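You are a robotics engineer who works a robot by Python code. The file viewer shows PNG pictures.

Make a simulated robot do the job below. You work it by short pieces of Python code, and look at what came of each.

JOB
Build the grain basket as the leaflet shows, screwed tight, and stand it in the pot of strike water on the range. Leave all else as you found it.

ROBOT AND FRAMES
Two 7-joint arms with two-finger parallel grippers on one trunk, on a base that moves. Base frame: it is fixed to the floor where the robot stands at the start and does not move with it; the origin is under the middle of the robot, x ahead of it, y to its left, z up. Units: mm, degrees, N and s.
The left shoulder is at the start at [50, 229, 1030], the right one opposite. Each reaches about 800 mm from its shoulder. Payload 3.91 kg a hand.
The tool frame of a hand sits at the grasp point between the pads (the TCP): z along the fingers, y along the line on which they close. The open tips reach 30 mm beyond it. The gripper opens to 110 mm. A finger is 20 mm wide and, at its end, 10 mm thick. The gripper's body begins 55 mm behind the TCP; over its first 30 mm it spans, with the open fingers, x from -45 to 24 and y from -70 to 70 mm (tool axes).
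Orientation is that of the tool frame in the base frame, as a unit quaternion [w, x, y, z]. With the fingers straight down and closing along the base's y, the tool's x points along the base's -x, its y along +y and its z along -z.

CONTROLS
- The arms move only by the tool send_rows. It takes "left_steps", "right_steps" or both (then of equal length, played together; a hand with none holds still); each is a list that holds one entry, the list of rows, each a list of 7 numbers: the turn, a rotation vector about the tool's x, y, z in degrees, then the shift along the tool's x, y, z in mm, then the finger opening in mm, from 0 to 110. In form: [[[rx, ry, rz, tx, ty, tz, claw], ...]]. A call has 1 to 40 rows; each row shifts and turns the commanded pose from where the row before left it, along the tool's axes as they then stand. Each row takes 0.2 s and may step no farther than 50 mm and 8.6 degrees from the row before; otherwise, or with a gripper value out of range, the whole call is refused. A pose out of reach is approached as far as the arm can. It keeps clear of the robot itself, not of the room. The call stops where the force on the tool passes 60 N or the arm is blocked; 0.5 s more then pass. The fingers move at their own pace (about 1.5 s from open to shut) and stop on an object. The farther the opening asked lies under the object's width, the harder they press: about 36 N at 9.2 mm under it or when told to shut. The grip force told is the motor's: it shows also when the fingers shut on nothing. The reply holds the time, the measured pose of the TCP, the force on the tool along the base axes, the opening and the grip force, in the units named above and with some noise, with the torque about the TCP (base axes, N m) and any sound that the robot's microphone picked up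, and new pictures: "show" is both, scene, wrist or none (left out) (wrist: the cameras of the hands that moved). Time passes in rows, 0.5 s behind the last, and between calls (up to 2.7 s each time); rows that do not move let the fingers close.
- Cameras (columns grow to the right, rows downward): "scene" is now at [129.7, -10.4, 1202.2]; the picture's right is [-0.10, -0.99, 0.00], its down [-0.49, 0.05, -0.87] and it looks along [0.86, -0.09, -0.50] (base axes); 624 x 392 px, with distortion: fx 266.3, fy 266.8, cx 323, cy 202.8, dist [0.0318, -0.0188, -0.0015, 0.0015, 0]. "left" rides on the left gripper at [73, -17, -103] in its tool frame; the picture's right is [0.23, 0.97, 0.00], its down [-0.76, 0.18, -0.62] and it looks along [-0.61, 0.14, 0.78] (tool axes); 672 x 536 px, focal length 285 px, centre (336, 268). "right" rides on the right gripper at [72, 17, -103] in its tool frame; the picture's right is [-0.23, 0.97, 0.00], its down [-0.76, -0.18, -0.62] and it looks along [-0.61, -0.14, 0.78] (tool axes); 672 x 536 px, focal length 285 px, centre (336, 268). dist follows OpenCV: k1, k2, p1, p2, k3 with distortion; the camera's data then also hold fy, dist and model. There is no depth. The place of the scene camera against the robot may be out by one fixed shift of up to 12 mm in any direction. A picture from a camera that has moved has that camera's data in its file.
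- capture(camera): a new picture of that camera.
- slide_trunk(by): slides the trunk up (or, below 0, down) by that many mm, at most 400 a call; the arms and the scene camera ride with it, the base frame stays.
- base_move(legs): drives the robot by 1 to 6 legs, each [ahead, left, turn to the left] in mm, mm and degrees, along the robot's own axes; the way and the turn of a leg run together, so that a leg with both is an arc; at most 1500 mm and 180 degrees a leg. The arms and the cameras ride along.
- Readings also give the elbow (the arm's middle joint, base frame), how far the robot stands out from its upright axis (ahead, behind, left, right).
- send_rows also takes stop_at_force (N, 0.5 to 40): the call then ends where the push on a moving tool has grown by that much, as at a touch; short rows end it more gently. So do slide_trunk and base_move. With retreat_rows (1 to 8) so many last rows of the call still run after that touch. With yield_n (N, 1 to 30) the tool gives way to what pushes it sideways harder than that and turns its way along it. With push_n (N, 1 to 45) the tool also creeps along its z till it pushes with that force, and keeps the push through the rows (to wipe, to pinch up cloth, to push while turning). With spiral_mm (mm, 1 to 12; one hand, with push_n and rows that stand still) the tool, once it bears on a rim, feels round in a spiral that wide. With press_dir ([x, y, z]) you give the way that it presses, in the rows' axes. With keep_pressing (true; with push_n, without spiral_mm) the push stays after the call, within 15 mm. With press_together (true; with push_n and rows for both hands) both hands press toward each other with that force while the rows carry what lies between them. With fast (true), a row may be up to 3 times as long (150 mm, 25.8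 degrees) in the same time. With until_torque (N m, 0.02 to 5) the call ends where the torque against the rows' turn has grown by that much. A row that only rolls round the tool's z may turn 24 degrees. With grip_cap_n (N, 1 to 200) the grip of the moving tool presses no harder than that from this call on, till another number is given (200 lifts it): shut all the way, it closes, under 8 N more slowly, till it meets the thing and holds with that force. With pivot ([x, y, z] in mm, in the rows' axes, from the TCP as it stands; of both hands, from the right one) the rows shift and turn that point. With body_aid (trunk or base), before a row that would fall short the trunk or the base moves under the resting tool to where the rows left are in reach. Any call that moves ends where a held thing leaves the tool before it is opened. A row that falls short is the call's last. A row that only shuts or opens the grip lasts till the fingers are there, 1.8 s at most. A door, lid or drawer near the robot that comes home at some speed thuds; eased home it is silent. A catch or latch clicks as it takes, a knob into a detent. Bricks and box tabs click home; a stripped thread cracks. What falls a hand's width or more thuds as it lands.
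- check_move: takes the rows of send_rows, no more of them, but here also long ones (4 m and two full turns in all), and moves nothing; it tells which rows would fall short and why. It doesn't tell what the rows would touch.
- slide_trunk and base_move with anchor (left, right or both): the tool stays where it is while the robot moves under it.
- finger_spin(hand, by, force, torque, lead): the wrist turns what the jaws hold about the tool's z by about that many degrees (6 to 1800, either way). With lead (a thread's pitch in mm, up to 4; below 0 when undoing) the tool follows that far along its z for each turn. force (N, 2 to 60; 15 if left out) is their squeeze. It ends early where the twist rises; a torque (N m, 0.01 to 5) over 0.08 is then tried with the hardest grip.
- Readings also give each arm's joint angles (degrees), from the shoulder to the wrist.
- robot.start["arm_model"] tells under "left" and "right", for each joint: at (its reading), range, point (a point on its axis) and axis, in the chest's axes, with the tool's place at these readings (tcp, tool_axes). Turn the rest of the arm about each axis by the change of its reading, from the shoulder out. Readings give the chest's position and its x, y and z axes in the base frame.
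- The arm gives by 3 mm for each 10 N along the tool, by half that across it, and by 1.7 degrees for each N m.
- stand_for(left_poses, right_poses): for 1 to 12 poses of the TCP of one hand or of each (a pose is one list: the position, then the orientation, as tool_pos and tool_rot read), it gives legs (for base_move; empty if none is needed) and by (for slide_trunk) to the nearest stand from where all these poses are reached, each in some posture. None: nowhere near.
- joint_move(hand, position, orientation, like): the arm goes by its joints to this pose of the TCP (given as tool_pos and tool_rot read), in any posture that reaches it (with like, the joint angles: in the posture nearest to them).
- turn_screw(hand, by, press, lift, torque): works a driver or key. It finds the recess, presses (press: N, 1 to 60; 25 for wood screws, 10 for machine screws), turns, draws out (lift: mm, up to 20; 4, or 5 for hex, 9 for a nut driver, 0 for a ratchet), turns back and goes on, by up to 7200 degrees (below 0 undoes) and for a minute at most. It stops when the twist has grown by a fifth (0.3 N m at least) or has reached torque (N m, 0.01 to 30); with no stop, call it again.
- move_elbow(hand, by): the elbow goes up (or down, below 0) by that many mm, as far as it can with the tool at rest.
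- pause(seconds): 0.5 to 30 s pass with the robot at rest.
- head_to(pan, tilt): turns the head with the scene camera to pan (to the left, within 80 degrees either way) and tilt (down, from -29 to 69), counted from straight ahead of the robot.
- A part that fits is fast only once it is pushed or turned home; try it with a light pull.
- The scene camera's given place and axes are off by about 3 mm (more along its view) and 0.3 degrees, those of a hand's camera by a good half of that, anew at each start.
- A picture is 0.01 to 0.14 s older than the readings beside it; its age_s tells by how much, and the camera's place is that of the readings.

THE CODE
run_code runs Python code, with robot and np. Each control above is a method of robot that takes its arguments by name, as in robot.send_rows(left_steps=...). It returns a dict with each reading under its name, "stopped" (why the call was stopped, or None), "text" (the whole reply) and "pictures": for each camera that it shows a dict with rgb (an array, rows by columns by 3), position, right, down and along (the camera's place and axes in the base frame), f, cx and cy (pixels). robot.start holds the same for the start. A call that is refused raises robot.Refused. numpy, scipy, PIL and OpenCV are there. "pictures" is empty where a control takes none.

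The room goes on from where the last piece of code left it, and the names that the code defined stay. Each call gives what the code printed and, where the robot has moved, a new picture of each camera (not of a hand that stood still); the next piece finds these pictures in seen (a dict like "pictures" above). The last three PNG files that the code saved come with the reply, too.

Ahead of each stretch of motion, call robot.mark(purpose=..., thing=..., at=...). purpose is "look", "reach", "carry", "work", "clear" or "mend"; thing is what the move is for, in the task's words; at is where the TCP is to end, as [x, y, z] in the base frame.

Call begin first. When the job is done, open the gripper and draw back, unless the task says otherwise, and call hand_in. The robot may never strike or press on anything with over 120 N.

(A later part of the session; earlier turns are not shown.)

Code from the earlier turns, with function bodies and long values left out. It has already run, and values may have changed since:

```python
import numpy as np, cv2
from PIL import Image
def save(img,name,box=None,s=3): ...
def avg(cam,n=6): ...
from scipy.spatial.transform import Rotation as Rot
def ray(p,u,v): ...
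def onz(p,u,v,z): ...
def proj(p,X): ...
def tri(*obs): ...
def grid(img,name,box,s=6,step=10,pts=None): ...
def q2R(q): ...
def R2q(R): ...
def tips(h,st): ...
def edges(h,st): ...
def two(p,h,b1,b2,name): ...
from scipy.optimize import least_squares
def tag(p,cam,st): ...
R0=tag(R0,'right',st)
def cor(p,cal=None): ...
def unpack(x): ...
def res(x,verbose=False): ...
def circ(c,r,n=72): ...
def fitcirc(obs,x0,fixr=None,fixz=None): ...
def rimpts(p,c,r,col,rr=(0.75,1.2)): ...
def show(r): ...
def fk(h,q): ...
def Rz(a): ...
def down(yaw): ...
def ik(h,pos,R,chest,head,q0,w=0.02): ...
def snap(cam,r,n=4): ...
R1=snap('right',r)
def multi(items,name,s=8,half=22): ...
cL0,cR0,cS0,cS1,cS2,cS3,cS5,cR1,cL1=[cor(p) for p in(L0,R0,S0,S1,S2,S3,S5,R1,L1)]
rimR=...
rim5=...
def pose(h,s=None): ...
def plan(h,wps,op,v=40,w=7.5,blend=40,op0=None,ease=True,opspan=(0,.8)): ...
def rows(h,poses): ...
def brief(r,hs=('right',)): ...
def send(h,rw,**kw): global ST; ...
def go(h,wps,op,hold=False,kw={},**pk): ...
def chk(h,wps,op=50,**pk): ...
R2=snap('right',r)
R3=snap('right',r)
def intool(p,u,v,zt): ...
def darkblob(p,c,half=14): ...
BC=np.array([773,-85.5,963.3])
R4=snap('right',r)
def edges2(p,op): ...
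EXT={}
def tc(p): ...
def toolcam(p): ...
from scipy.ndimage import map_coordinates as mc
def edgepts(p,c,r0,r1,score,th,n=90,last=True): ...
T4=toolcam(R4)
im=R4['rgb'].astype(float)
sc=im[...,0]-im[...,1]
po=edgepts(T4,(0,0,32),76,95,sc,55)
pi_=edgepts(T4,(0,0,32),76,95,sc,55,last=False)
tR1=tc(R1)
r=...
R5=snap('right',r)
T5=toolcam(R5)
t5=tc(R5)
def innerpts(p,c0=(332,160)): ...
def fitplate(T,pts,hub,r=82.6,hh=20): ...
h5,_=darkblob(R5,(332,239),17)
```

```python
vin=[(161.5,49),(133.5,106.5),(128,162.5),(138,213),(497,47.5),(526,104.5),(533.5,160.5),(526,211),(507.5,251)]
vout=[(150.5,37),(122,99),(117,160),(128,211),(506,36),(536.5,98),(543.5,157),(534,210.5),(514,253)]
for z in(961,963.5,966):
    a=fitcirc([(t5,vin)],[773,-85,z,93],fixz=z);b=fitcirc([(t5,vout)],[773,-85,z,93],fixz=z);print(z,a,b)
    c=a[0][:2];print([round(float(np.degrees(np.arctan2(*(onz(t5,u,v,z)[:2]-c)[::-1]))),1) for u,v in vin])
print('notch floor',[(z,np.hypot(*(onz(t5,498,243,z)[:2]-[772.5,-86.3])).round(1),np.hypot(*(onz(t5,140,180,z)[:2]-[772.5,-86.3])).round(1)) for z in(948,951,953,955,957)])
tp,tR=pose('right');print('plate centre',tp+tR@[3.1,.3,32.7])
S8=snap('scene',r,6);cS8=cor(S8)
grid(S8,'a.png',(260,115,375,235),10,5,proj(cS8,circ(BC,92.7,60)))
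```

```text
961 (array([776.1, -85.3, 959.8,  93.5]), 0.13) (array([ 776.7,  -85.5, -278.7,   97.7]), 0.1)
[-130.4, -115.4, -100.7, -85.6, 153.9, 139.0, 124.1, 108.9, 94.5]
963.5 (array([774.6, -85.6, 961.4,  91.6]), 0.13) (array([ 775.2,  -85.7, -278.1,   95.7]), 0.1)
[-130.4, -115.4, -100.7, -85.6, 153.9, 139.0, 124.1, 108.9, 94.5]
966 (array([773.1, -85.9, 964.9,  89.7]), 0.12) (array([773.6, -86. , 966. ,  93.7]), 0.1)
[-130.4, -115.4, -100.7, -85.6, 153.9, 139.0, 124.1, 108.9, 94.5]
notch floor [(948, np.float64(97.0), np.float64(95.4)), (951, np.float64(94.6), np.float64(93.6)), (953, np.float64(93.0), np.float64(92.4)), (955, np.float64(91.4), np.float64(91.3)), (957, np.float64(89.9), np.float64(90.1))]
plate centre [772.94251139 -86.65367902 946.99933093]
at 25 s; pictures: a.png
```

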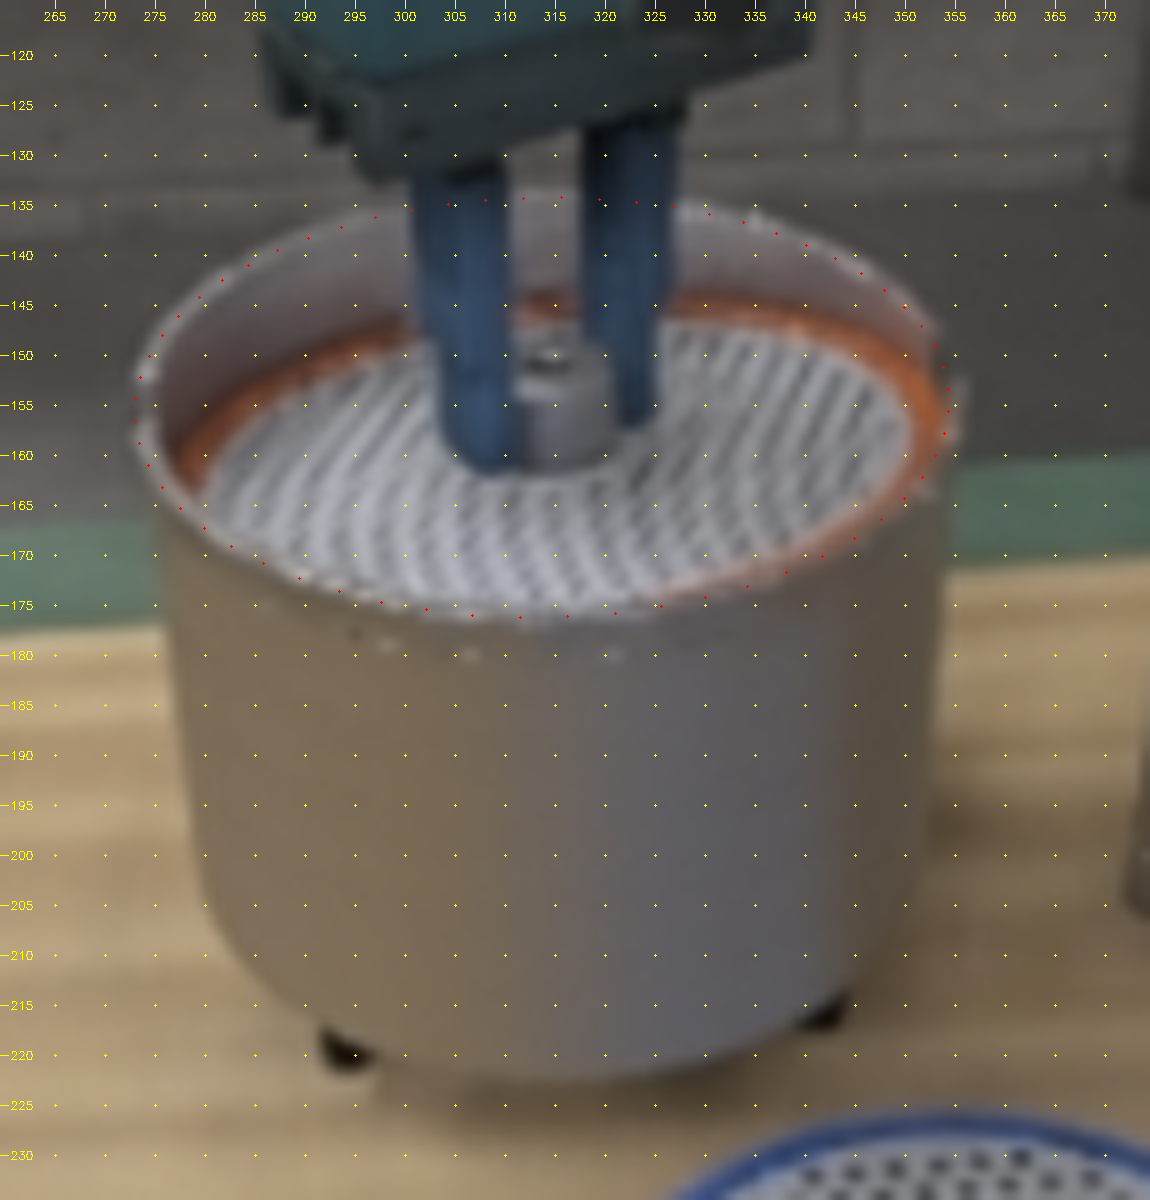

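```python
BC=np.array([774.7,-85.7,963.7])
def Ry(a):return Rot.from_euler('y',a,degrees=True).as_matrix()
def Rx(a):return Rot.from_euler('x',a,degrees=True).as_matrix()
off=np.array([3.1,.3,32.7])
ps=[]
for a,z,f in((-1,945,.6),(-2.5,941,1),(-4.3,936,1),(-6,930,1),(-7.5,924,1),(-8.6,918,1),(-9.1,912,1),(-9.1,906,1),(-9.1,900,1),(-9.1,895,1)):
    R=down(24.6)@Ry(a);c=np.array([772.9,-86.65])*(1-f)+BC[:2]*f
    ps.append((np.array([*c,z])-R@off,R,0))
robot.mark(purpose="carry",thing="orange sieve plate",at=[775,-86,878])
r=send('right',rows('right',ps),stop_at_force=5)
R6=snap('right',r);T6=toolcam(R6);t6=tc(R6)
h6,_=darkblob(R6,(332,239),17);fp=fitplate(T6,innerpts(R6),h6);print(fp)
tp,tR=pose('right');print('plate centre',tp+tR@fp[0][:3],'normal',tR@Rot.from_rotvec(np.radians([*fp[0][3:5],0])).apply([0,0,1]))
```

```text
t 27.2 stopped: None
right [772.9, -89.4, 928.6] yaw 24.6 z [ 0.148  0.063 -0.987] F [0.5, 0.4, -2.8] T [0.0, -0.03, 0.01] op 28.2 g 35.8 q [93.7, 54.4, -97.2, 82.5, -91.9, 78.1, -151.5] elb [546.6, -326.7, 1138.3]
  > right joints allow a turn about the tool's z of: [320.0, -20.0]
(array([ 3. ,  0.3, 32.5, -0.3,  9.3]), np.float64(0.11), 38)
plate centre [774.87686819 -88.32071642 896.03825651] normal [-1.64794579e-03  2.78087143e-04 -9.99998603e-01]
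at 27 s; pictures: scene, right
```

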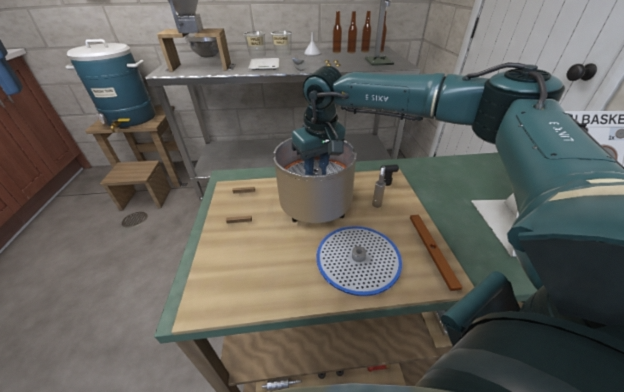

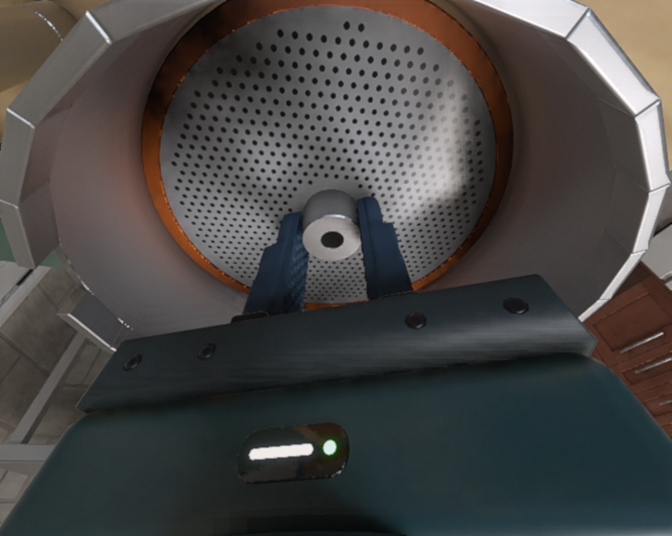

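```python
def rimverts(c,z=963.7,ang0=-85.6):
    a=np.radians(ang0+15*np.arange(24));return np.vstack([np.stack([c[0]+r_*np.cos(a),c[1]+r_*np.sin(a),np.full(24,z)],1) for r_ in(91.5,95.6)])
grid(R6,'a.png',(0,0,200,360),4,20,proj(t6,rimverts(BC)))
grid(R6,'b.png',(480,0,672,360),4,20,proj(t6,rimverts(BC)))
Image.fromarray(np.hstack([np.array(Image.open('a.png')),np.array(Image.open('b.png'))])).save('a.png')
import os;os.remove('b.png')
print(proj(t6,rimverts(BC)).round(0)[[0,21,22,23,13,14,15,16,17,18]])
```

```text
[[ 75. 316.]
 [ 44. 128.]
 [ 25. 207.]
 [ 41. 269.]
 [600. 299.]
 [634. 252.]
 [651. 192.]
 [637. 117.]
 [568.  40.]
 [434. -14.]]
at 27 s; pictures: a.png
```

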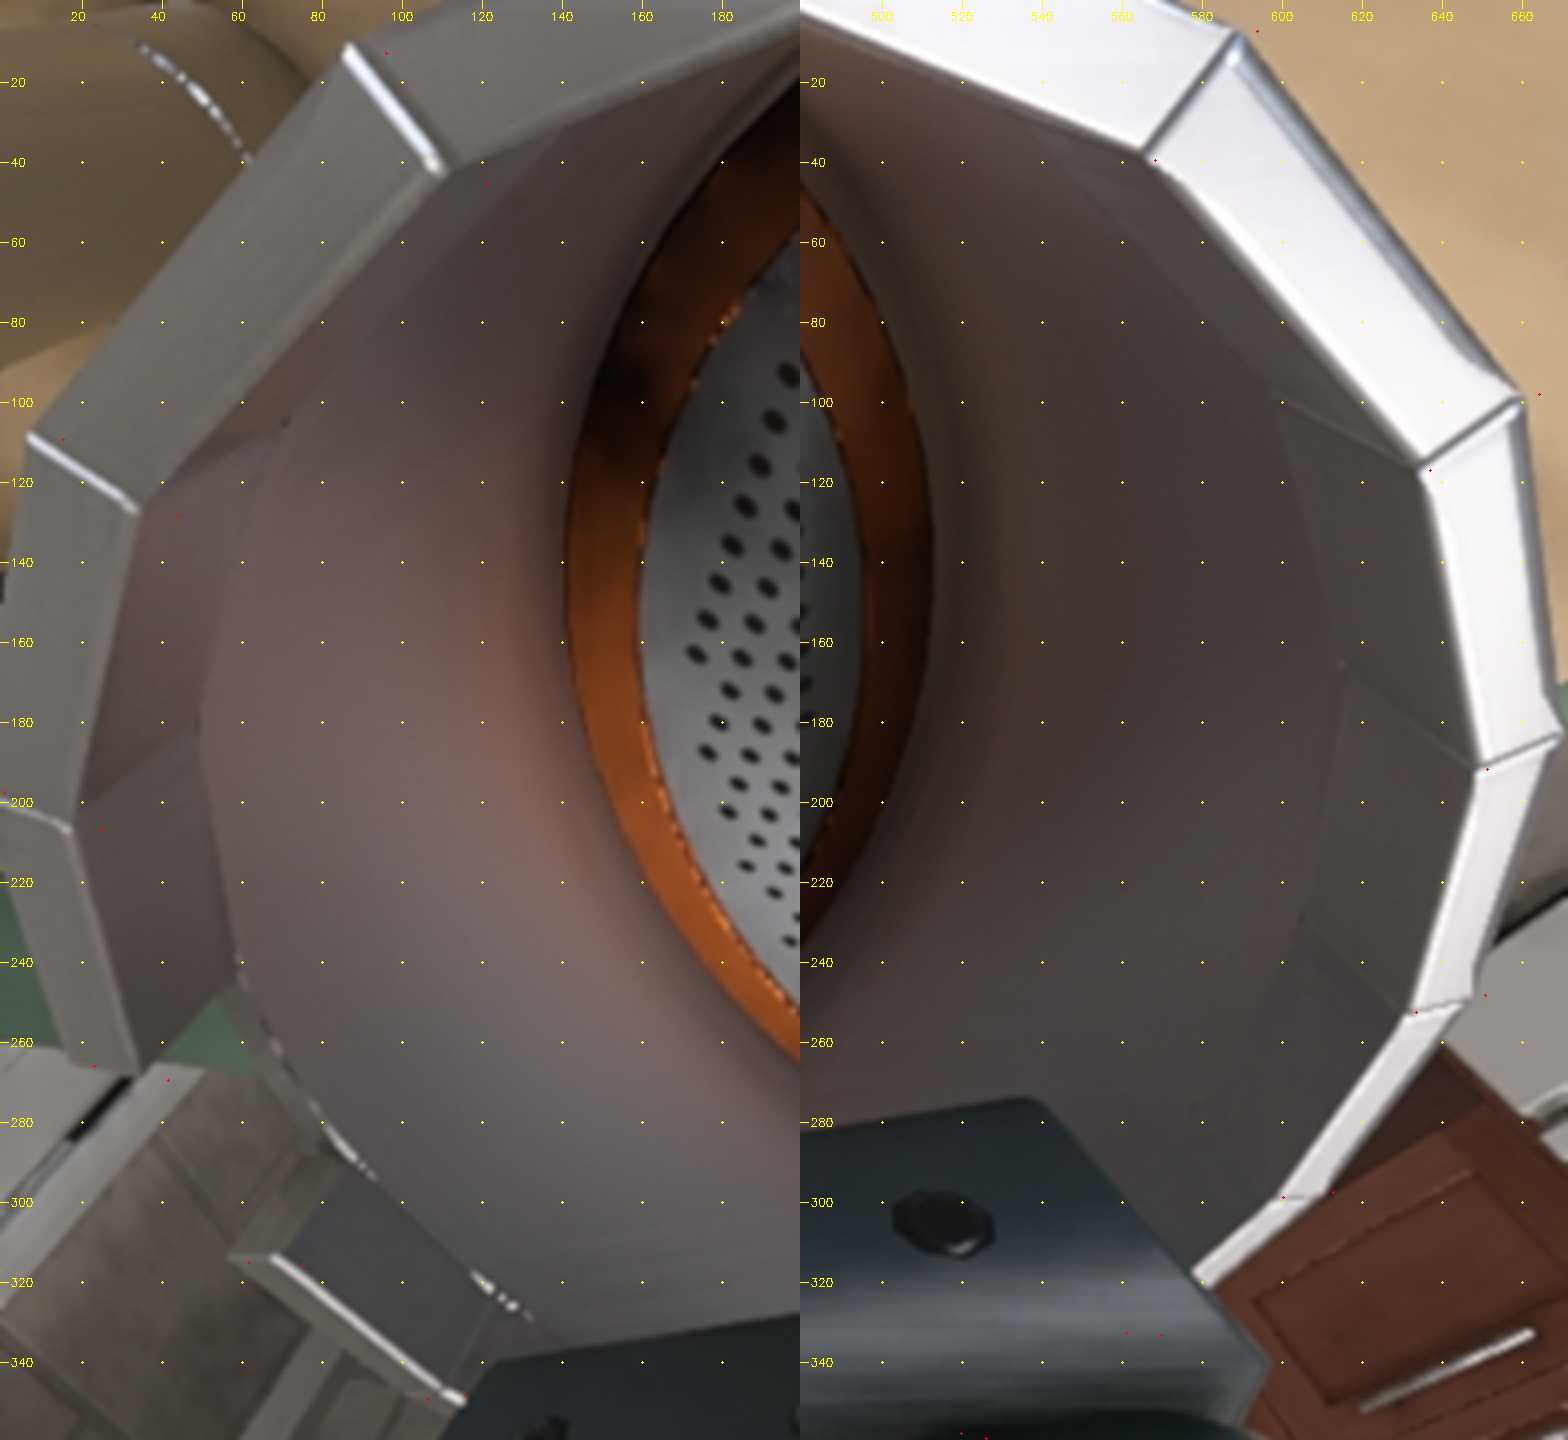

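```python
obs6=[(0,(68.5,313.5)),(23,(34.5,268)),(22,(18,207.5)),(21,(35,128)),(20,(110.5,44)),(17,(565,39.5)),(16,(634,117)),(15,(648,192)),(14,(630.5,252.5)),(13,(597.5,299))]
def fitrim(p,obs,zfix=None):
    def f(x):
        a=np.radians(x[3]+15*np.array([i for i,_ in obs]));X=np.stack([x[0]+91.5*np.cos(a),x[1]+91.5*np.sin(a),np.full(len(a),x[2])],1)
        return (proj(p,X)-np.array([uv for _,uv in obs])).ravel()
    s=least_squares(f,[774,-86,963,-85.6]);return s.x.round(1),np.abs(s.fun).mean().round(2)
print(fitrim(t6,obs6))
print(fitrim(t5,list(zip([21,22,23,0,16,15,14,13,12],vin))))
```

```text
(array([774.7, -87. , 964.1, -85.7]), np.float64(0.82))
(array([774.8, -85.6, 963.9, -85.8]), np.float64(0.46))
at 27 s; pictures: none, as the robot has not moved
```

```python
BC=np.array([774.7,-87.0,964.])
tp,tR=pose('right')
ps=[(tp+[0,dy,-dz],tR,0) for dy,dz in((.7,2),(1.2,5),(1.2,9),(1.2,13),(1.2,17),(1.2,22),(1.2,27),(1.2,32),(1.2,37),(1.2,41))]
r=send('right',rows('right',ps),stop_at_force=4)
R7=snap('right',r);T7=toolcam(R7);t7=tc(R7)
fp=fitplate(T7,innerpts(R7),(332,239));print(fp)
tp,tR=pose('right');print('plate centre',tp+tR@off)
grid(R7,'a.png',(270,170,400,290),7,10)
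```

```text
t 29.7 stopped: stopped in row 10 (right hand): the force on the tool changed by as much as was asked; the commanded pose now lies on the row's line, as far along as the tool got
right [772.1, -86.4, 896.8] yaw 24.5 z [ 0.15   0.063 -0.987] F [-0.1, 0.2, -1.3] T [0.0, 0.0, -0.02] op 28.2 g 36.0 q [90.4, 53.9, -97.8, 82.0, -93.4, 74.6, -150.9] elb [544.9, -323.0, 1123.2]
  > right joints allow a turn about the tool's z of: [320.0, -20.0]
  > stopped in row 10 (right hand): the force on the tool changed by as much as was asked; the commanded pose now lies on the row's line, as far along as the tool got
(array([ 3.1,  0.4, 32.3, -0.4,  8.8]), np.float64(0.07), 16)
plate centre [774.08156332 -85.33401205 864.02917339]
at 30 s; pictures: scene, right, a.png
```

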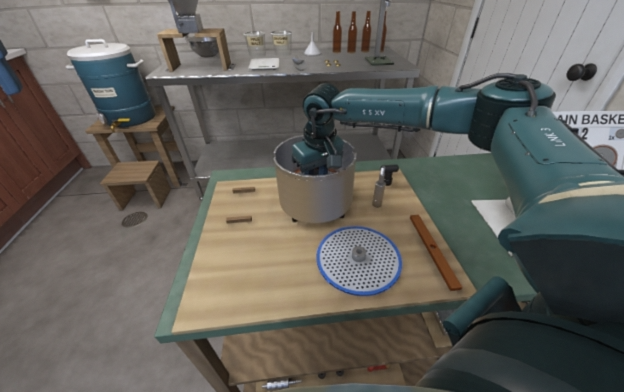

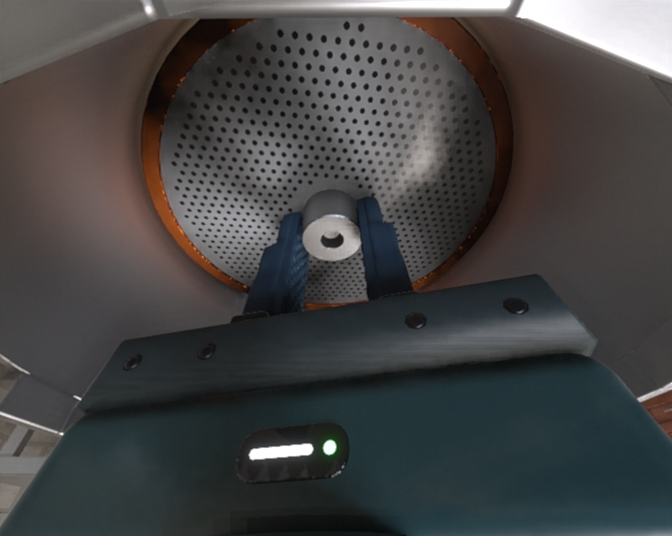

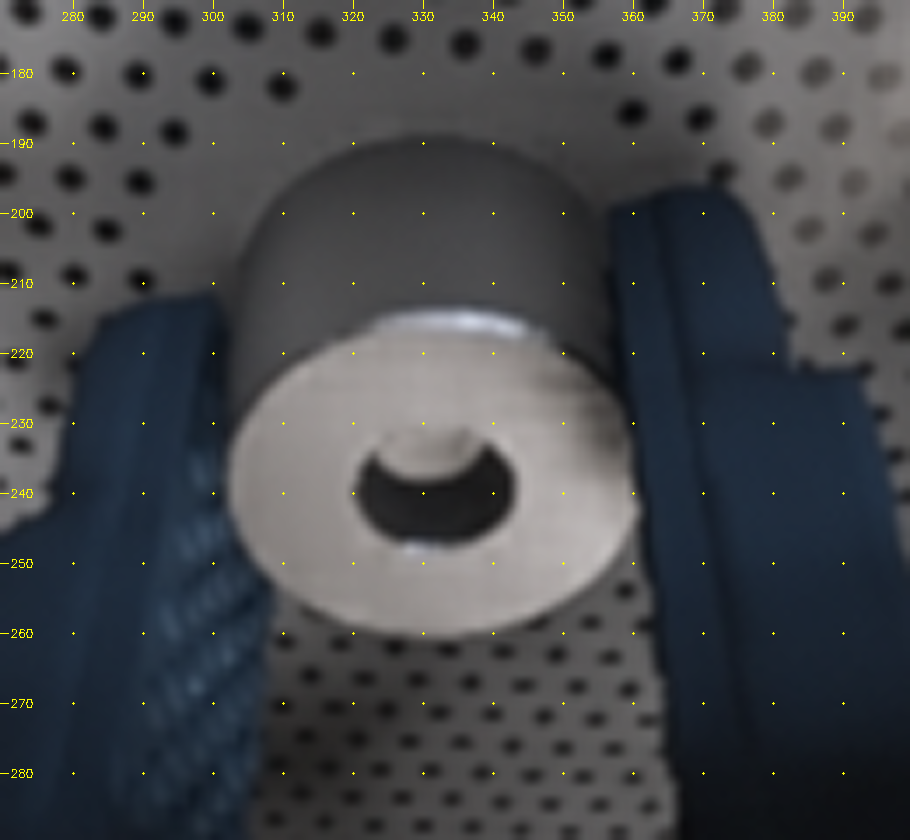

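```python
ps=[]
for a,z in((-8.6,862),(-8,860),(-7.3,858),(-6.5,856),(-5.7,854),(-4.9,852),(-4,850),(-3,848),(-2,846),(-1,844.5),(0,843),(0,841),(0,839)):
    R=down(24.5)@Ry(a);ps.append((np.array([774.4,-85.9,z])-R@off,R,0))
r=send('right',rows('right',ps),stop_at_force=8,grip_cap_n=12)
R8=snap('right',r);T8=toolcam(R8);t8=tc(R8)
tp,tR=pose('right');print('plate centre',tp+tR@off)
grid(R8,'a.png',(270,170,400,290),7,10)
```

```text
t 32.5 stopped: None
right [776.6, -85.0, 874.6] yaw 24.7 z [-0.002 -0.    -1.   ] F [-0.6, -0.5, 3.0] T [0.01, 0.09, 0.03] op 28.5 g 11.8 q [87.8, 47.1, -98.1, 69.9, -88.0, 80.4, -157.3] elb [561.3, -291.0, 1114.7]
  > right joints allow a turn about the tool's z of: [330.0, -10.0]
plate centre [773.59456797 -86.03732083 841.90624916]
at 33 s; pictures: scene, right, a.png
```

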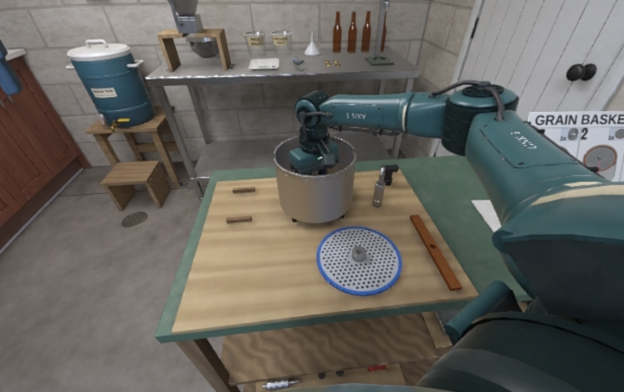

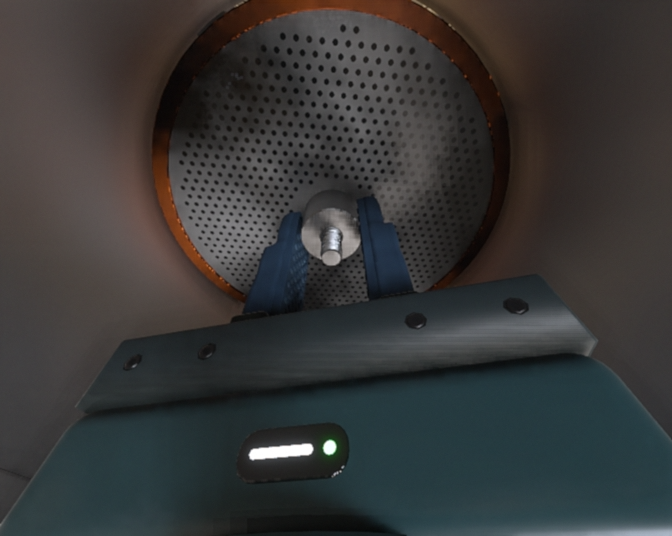

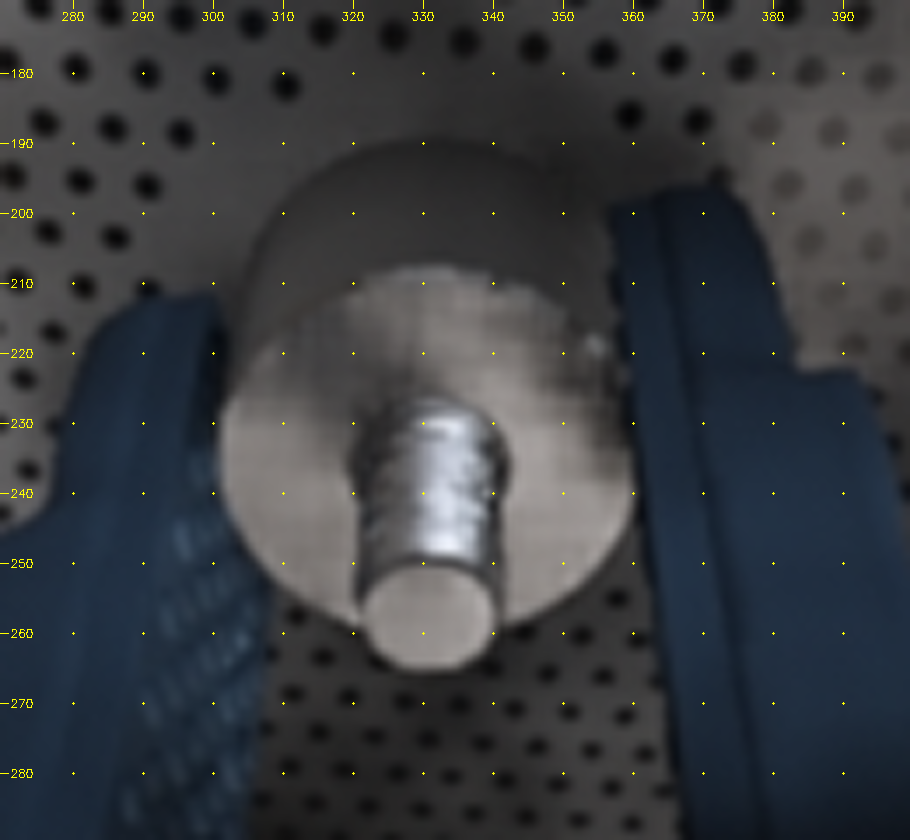

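```python
robot.mark(purpose="work",thing="orange sieve plate",at=[776,-85,873])
r=send('right',[[0,0,0,0,0,1.2,0]]*5,stop_at_force=10,grip_cap_n=200)
R9=snap('right',r);T9=toolcam(R9);t9=tc(R9)
print(fitplate(T9,innerpts(R9),(330.8,235.5)))
for z in(-8,-6,-4,-2,0):print(z,onz(T9,330.8,257.5,z).round(1),onz(t9,330.8,257.5,r['right_tool_pos'][2]-z).round(1))
t4=tc(R4)
print('post top',tri((t4,63.5,65.5),(tR1,157,239)),'shoulder',tri((t4,113.5,60),(tR1,171.5,223.3)))
grid(R5,'a.png',(0,20,150,200),7,10)
grid(R9,'b.png',(270,170,400,290),7,10)
```

```text
t 34.1 stopped: stopped in row 5 (right hand): the force on the tool changed by as much as was asked; the commanded pose now lies on the row's line, as far along as the tool got
right [776.6, -85.0, 874.6] yaw 24.7 z [-0.002 -0.    -1.   ] F [-3.2, 0.8, -1.5] T [0.01, 0.01, 0.0] op 27.9 g 34.9 q [87.7, 47.1, -98.0, 69.8, -88.1, 80.6, -157.4] elb [560.1, -287.4, 1110.2]
  > right joints allow a turn about the tool's z of: [330.0, -10.0]
  > stopped in row 5 (right hand): the force on the tool changed by as much as was asked; the commanded pose now lies on the row's line, as far along as the tool got
(array([ 0.6, -0.6, 35.7,  0.9,  1. ]), np.float64(0.04), 11)
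-8 [ 4.2  0.9 -8. ] [772.5 -85.9 882.6]
-6 [ 2.7  0.5 -6. ] [773.9 -85.7 880.6]
-4 [ 1.3  0.1 -4. ] [775.4 -85.4 878.6]
-2 [-0.2 -0.2 -2. ] [776.9 -85.1 876.6]
0 [-1.6 -0.6  0. ] [778.3 -84.9 874.6]
post top (array([ 738.7, -243.8,  926.6]), [0.3, 0.3]) shoulder (array([ 738. , -242.6,  882.4]), [0.3, 0.3])
at 34 s; pictures: scene, a.png, b.png
```

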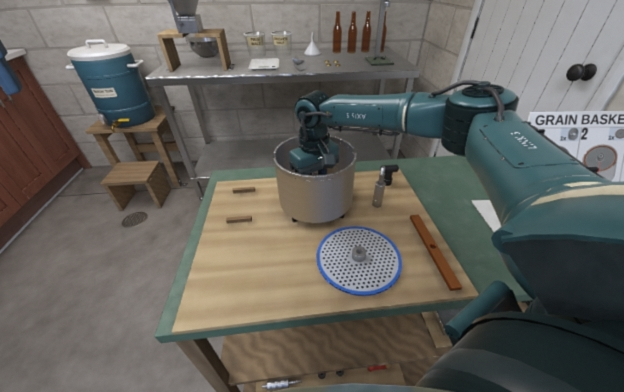

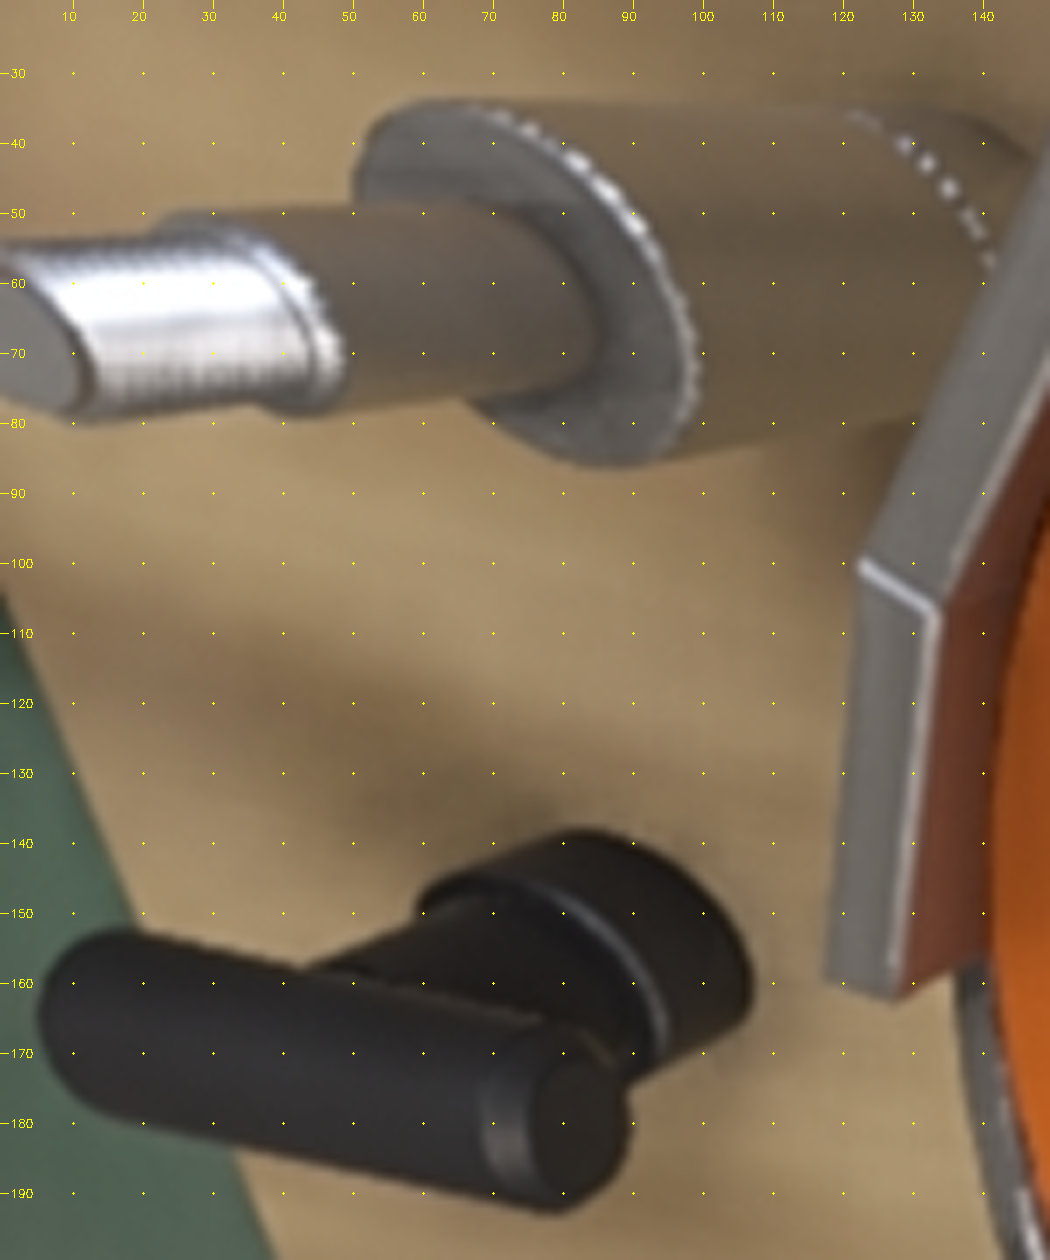

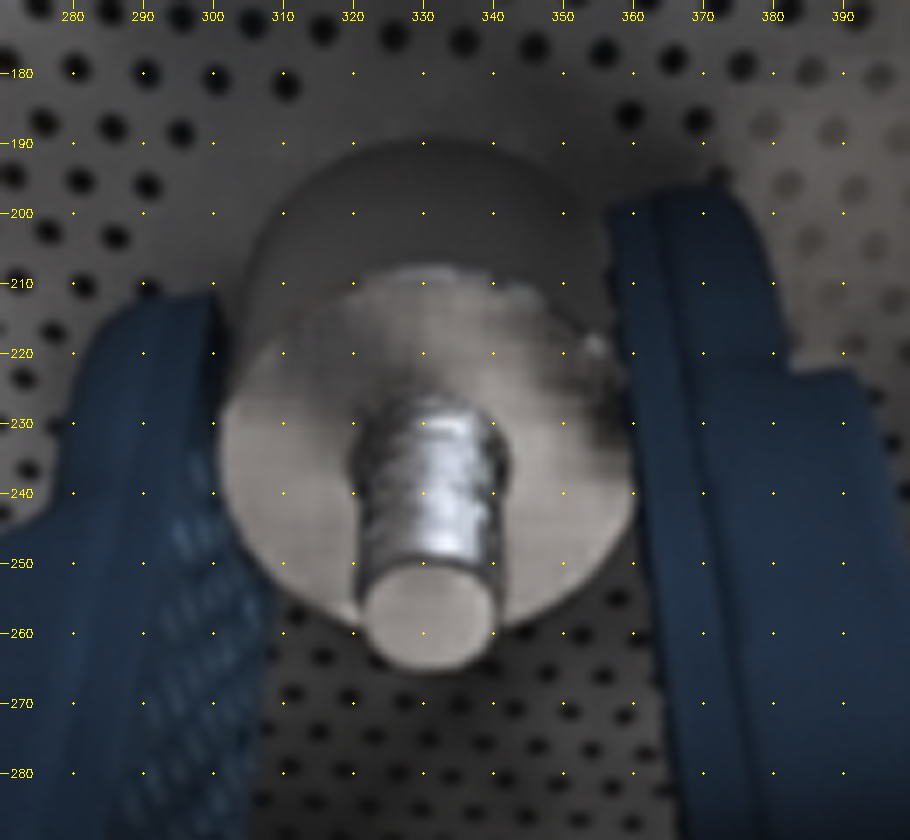

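```python
robot.mark(purpose="clear",thing="orange sieve plate",at=[776,-85,1020])
tp,tR=pose('right')
PO=np.array([738.3,-243.2,927])
wps=[((776,-85,930),down(24.6)),((775,-88,1025),down(0)),((PO[0],PO[1],1025),down(-62)),((PO[0],PO[1],962),down(-80))]
ps=[(tp,tR,40)]+plan('right',wps,46,op0=40,blend=35)
print(len(ps),min(p[2] for p,_,_ in ps if 30<np.hypot(*(p[:2]-BC[:2]))<135))
rw=rows('right',ps)
print(robot.check_move(right_steps=[rw])['text'])
r=send('right',rw[:1])
robot.mark(purpose="reach",thing="centre post",at=[738,-243,884])
r=send('right',rows('right',plan('right',wps,46,op0=40,blend=35)))
R10=snap('right',r);t10=tc(R10)
multi([(R10,proj(t10,PO-[0,0,40])[0],proj(t10,np.vstack([circ(PO,4.5,16),circ(PO-[0,0,44.6],11,24),circ(PO-[0,0,115],11,24)])))],'a.png',7,75)
```

```text
19 1024.6168068943382
every row is in reach
t 34.8 stopped: None
right [776.5, -86.8, 872.3] yaw 24.7 z [-0.002 -0.    -1.   ] F [-0.1, 0.0, 0.0] T [0.01, 0.01, -0.01] op 40.2 g 0.0 q [87.6, 47.0, -98.0, 69.5, -88.1, 80.4, -157.5] elb [564.6, -288.6, 1112.9]
  > left_mean force: [0.32, -0.05, -0.02]
  > right_mean force: [-1.03, 0.07, 0.3]
  > right joints allow a turn about the tool's z of: [330.0, -10.0]
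t 39.5 stopped: None
right [738.3, -241.3, 964.0] yaw -80.2 z [ 0.003  0.003 -1.   ] F [-0.2, 0.4, 0.6] T [-0.02, -0.01, 0.02] op 46.4 g 0.2 q [98.6, 72.9, -95.9, 85.9, -87.6, 92.3, -62.4] elb [487.4, -405.5, 1139.9]
  > right joints allow a turn about the tool's z of: [230.0, -110.0]
at 40 s; pictures: scene, right, a.png
```

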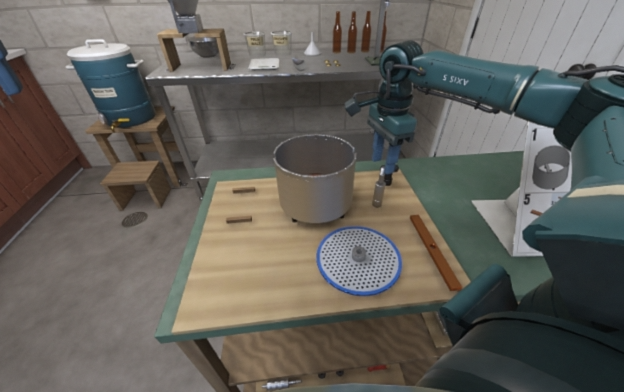

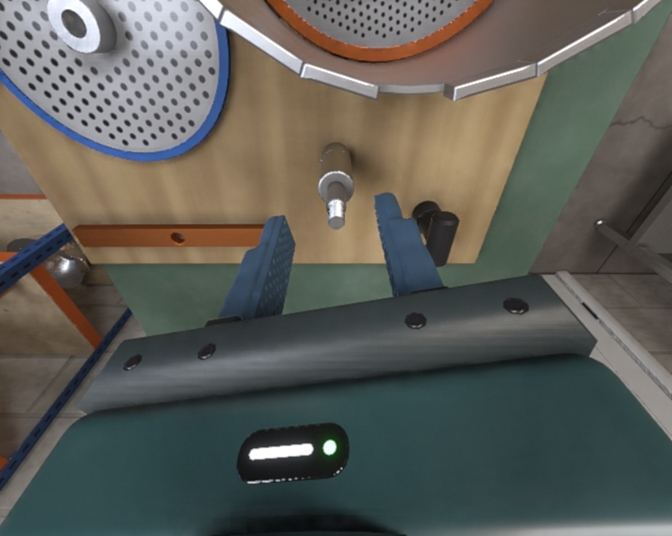

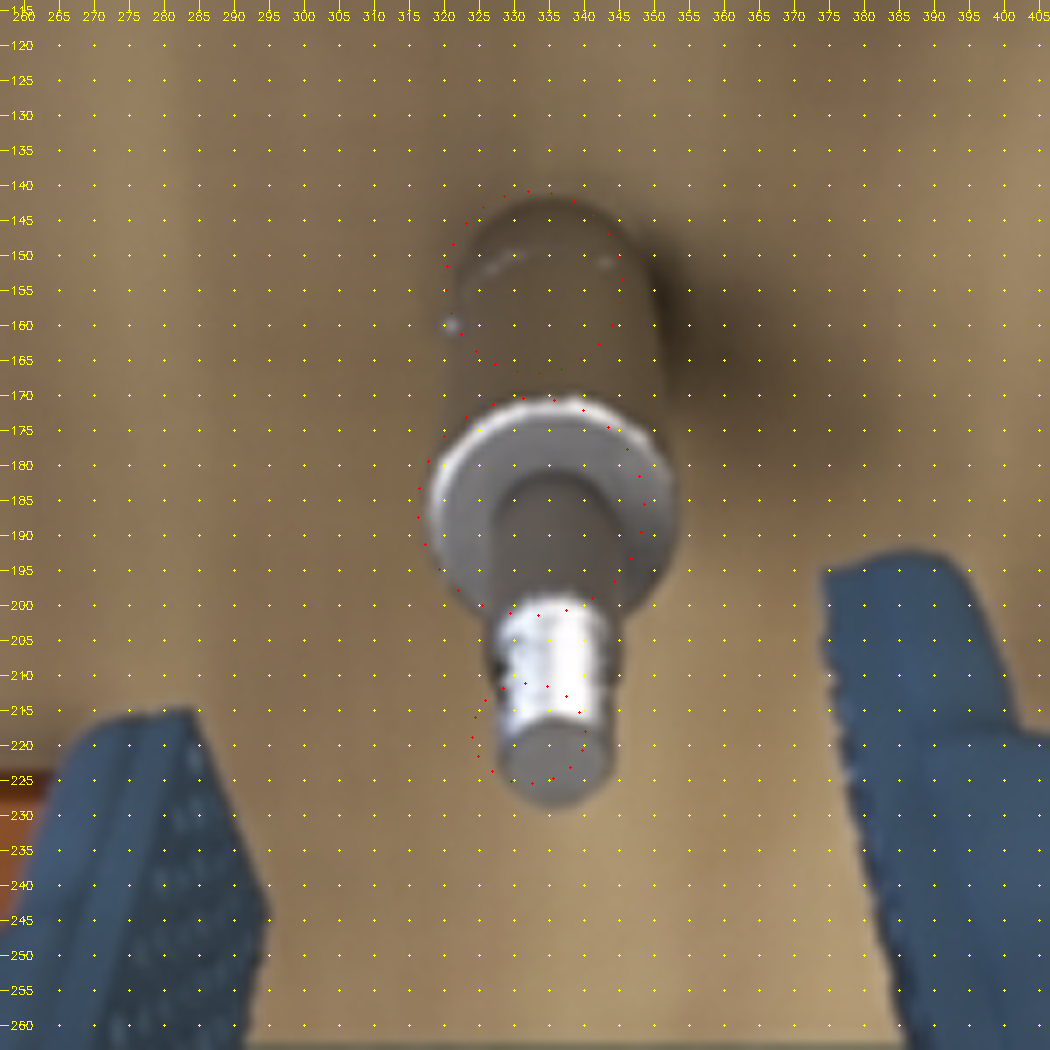

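```python
print('top',tri((t4,63.5,65.5),(tR1,157,239),(t10,336,222.5)),'shoulder',tri((t4,113.5,60),(tR1,171.5,223.3),(t10,335.6,187),(t5,74.5,60)))
for z in(926,928,930):print(z,onz(t10,336,222.5,z).round(1))
for z in(880,882,884):print(z,onz(t10,335.6,187,z).round(1))
print('base',onz(t10,335.3,155.5,812))
print('bar hole',tri((t10,178.3,238),(tR1,118.3,85.5),(tc(R0),290.3,277)))
print('blue hub',tri((t10,73,22.5),(tR1,242.3,119.7),(tc(R0),394,265.8)))
grid(R10,'a.png',(60,205,280,265),6,10)
grid(R10,'b.png',(395,185,485,280),9,5)
```

```text
top (array([ 739.9, -245.7,  924.9]), [1.1, 0.7, 1.3]) shoulder (array([ 739.9, -244.6,  879.3]), [1.4, 0.4, 0.7, 0.5])
926 [ 740.4 -246.5  926. ]
928 [ 740.4 -245.4  928. ]
930 [ 740.5 -244.3  930. ]
880 [ 740.4 -244.8  880. ]
882 [ 740.5 -243.9  882. ]
884 [ 740.5 -243.1  884. ]
base [ 740.4860933  -244.45010217  812.        ]
bar hole (array([ 574.4, -314. ,  819.6]), [1.0, 1.3, 0.9])
blue hub (array([ 580.4, -147.1,  830.8]), [0.4, 0.4, 0.4])
at 40 s; pictures: a.png, b.png
```

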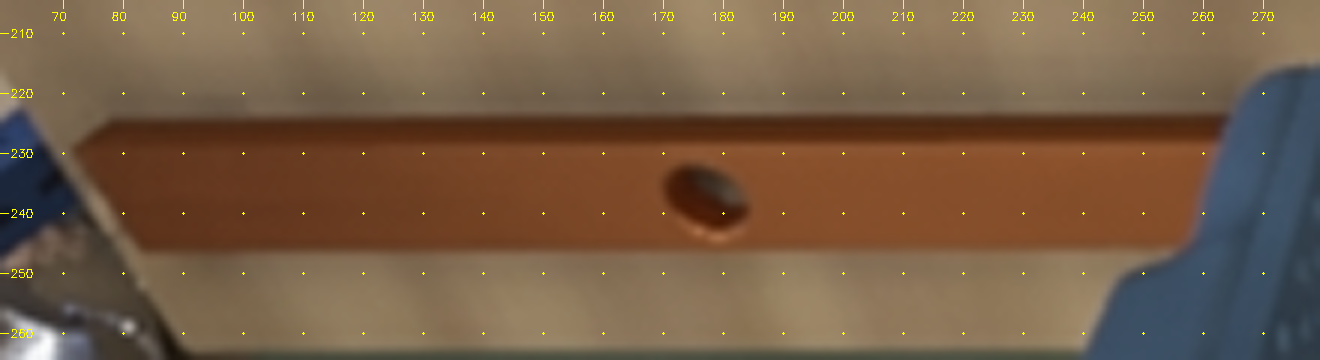

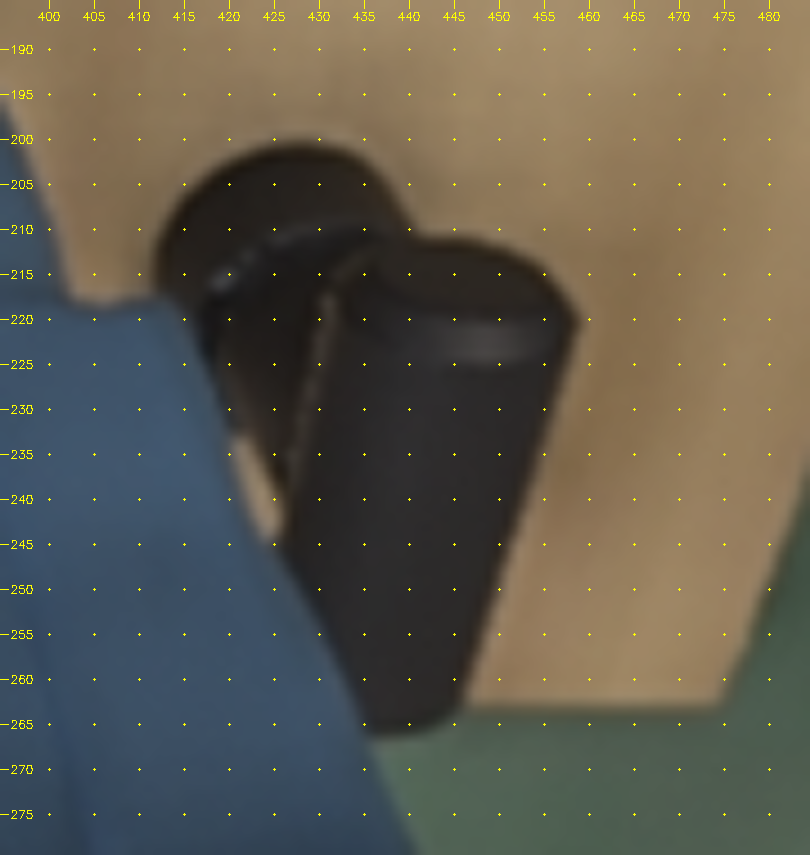

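```python
PO=np.array([740.4,-244.4,929.5])
ps=plan('right',[((PO[0],PO[1]+1,930),down(-80)),((PO[0],PO[1]+1,888),down(-80))],36,v=22,blend=10)
ps.append(ps[-1])
r=send('right',rows('right',ps))
R11=snap('right',r);t11=tc(R11);T11=toolcam(R11)
tp,tR=pose('right');print('post in tool',(PO-tp)@tR)
ax=np.array([tp[0],tp[1],0])
multi([(R11,(332,235),proj(t11,np.vstack([circ(PO,4.5,16),circ(PO-[0,0,48.5],12,24),circ(PO-[0,0,117.5],12,24)])))],'a.png',6,90)
```

```text
t 41.0 stopped: None
right [739.9, -243.3, 886.2] yaw -80.2 z [-0.011 -0.004 -1.   ] F [-0.2, 0.5, 0.3] T [0.02, 0.05, 0.0] op 35.7 g 0.0 q [91.2, 71.8, -100.7, 83.9, -88.4, 81.1, -63.4] elb [492.0, -403.0, 1126.1]
  > right joints allow a turn about the tool's z of: [230.0, -100.0]
post in tool [ -1.24924875  -0.19343247 -43.29840599]
at 41 s; pictures: scene, right, a.png
```

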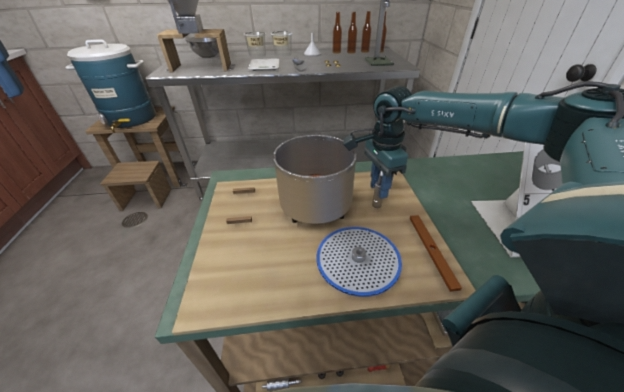

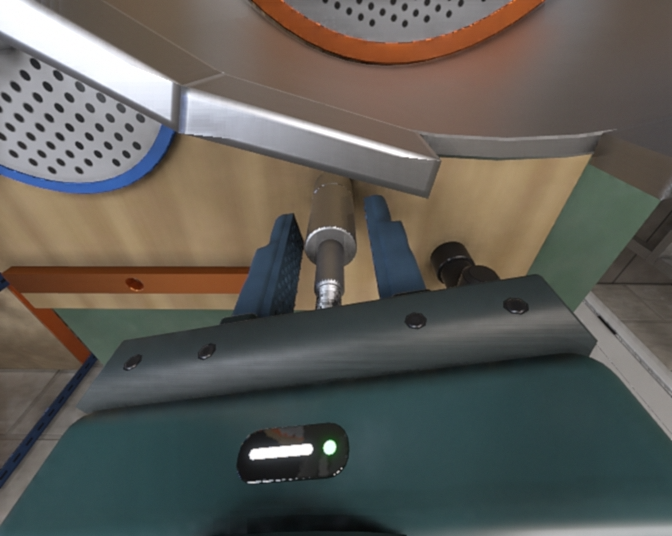

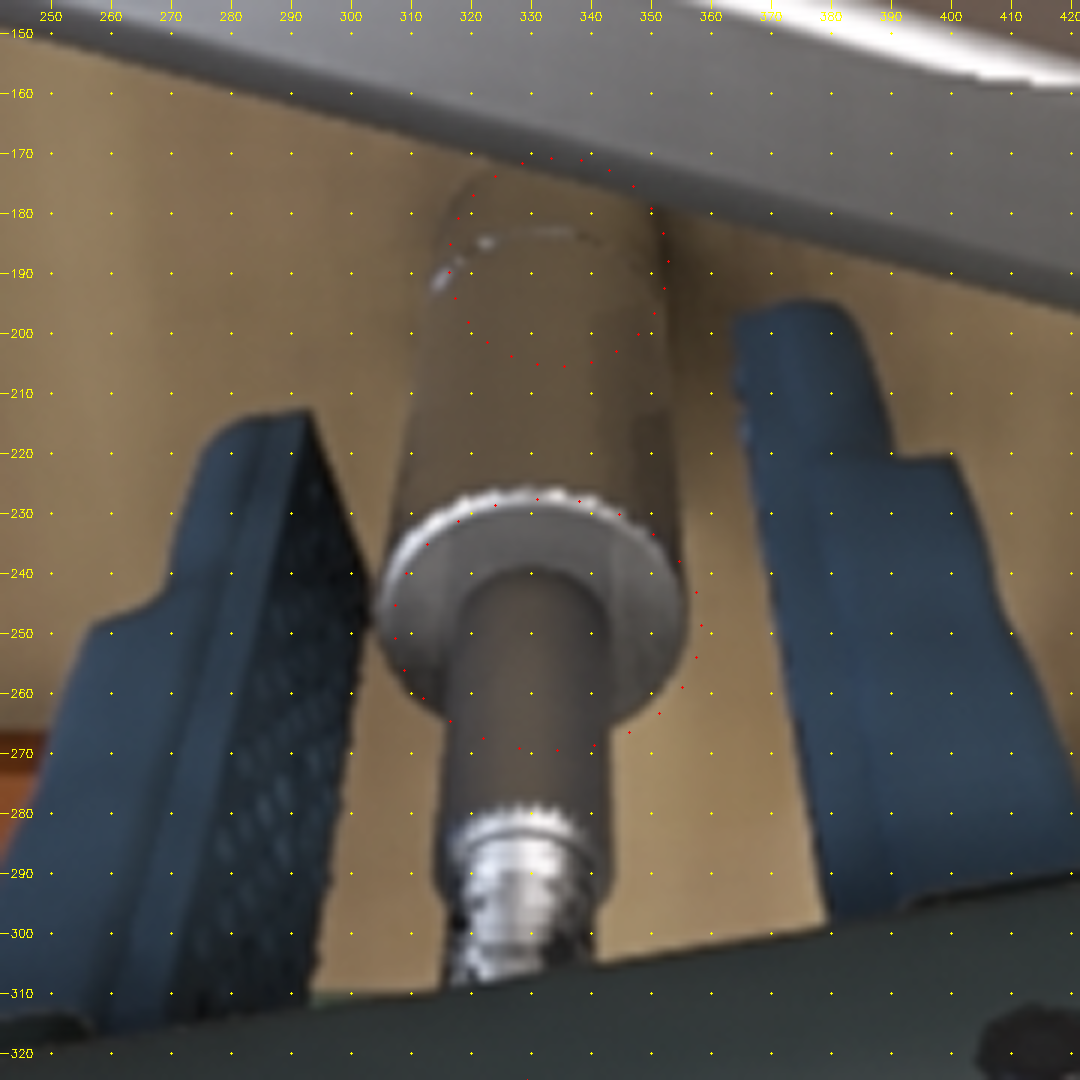

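```python
print(onz(T11,330.2,247.3,5.2))
r=send('right',[[0,0,0,0,0,0,0]])
R12=snap('right',r)
robot.mark(purpose="carry",thing="centre post",at=[774,-86,950])
tp,tR=pose('right')
wps=[((tp[0],tp[1],1075),down(-80)),((774.5,-85.8,1075),down(-60)),((774.5,-85.8,997),down(-60))]
ps=plan('right',wps,0,op0=0,blend=40);ps.append(ps[-1])
print([(round(np.hypot(*(p[:2]-BC[:2]))),round(p[2]-74)) for p,_,_ in ps])
r=send('right',rows('right',ps))
R13=snap('right',r);t13=tc(R13);T13=toolcam(R13)
ST_=np.array([774.5,-85.6,879.8])
multi([(R12,(332,220),None),(R13,(332,200),proj(t13,np.vstack([circ(ST_,4,12),circ(ST_-[0,0,17.5],15,24)])))],'a.png',5,70)
```

```text
[ 0.46077142 -0.45301177  5.2       ]
t 41.8 stopped: None
right [739.5, -243.1, 886.1] yaw -80.2 z [-0.003 -0.003 -1.   ] F [0.0, 0.3, 0.0] T [0.01, -0.01, 0.01] op 24.4 g 36.3 q [91.2, 72.1, -100.7, 84.5, -88.9, 80.7, -62.9] elb [493.3, -402.9, 1125.9]
  > left_mean force: [0.22, 0.02, -0.12]
  > right_mean force: [-0.08, 0.31, 0.02]
  > right joints allow a turn about the tool's z of: [230.0, -100.0]
[(160, 825), (160, 850), (160, 887), (160, 923), (160, 959), (148, 993), (114, 1001), (77, 1001), (41, 1001), (9, 991), (1, 957), (1, 934), (1, 923), (1, 923)]
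t 45.1 stopped: None
right [775.3, -86.6, 997.0] yaw -60.0 z [-0.007 -0.    -1.   ] F [-0.2, -0.9, -1.3] T [-0.01, -0.07, 0.0] op 24.4 g 35.9 q [98.7, 47.6, -93.3, 70.1, -85.3, 95.2, -72.9] elb [559.1, -291.0, 1162.3]
  > right joints allow a turn about the tool's z of: [240.0, -100.0]
at 45 s; pictures: scene, right, a.png
```

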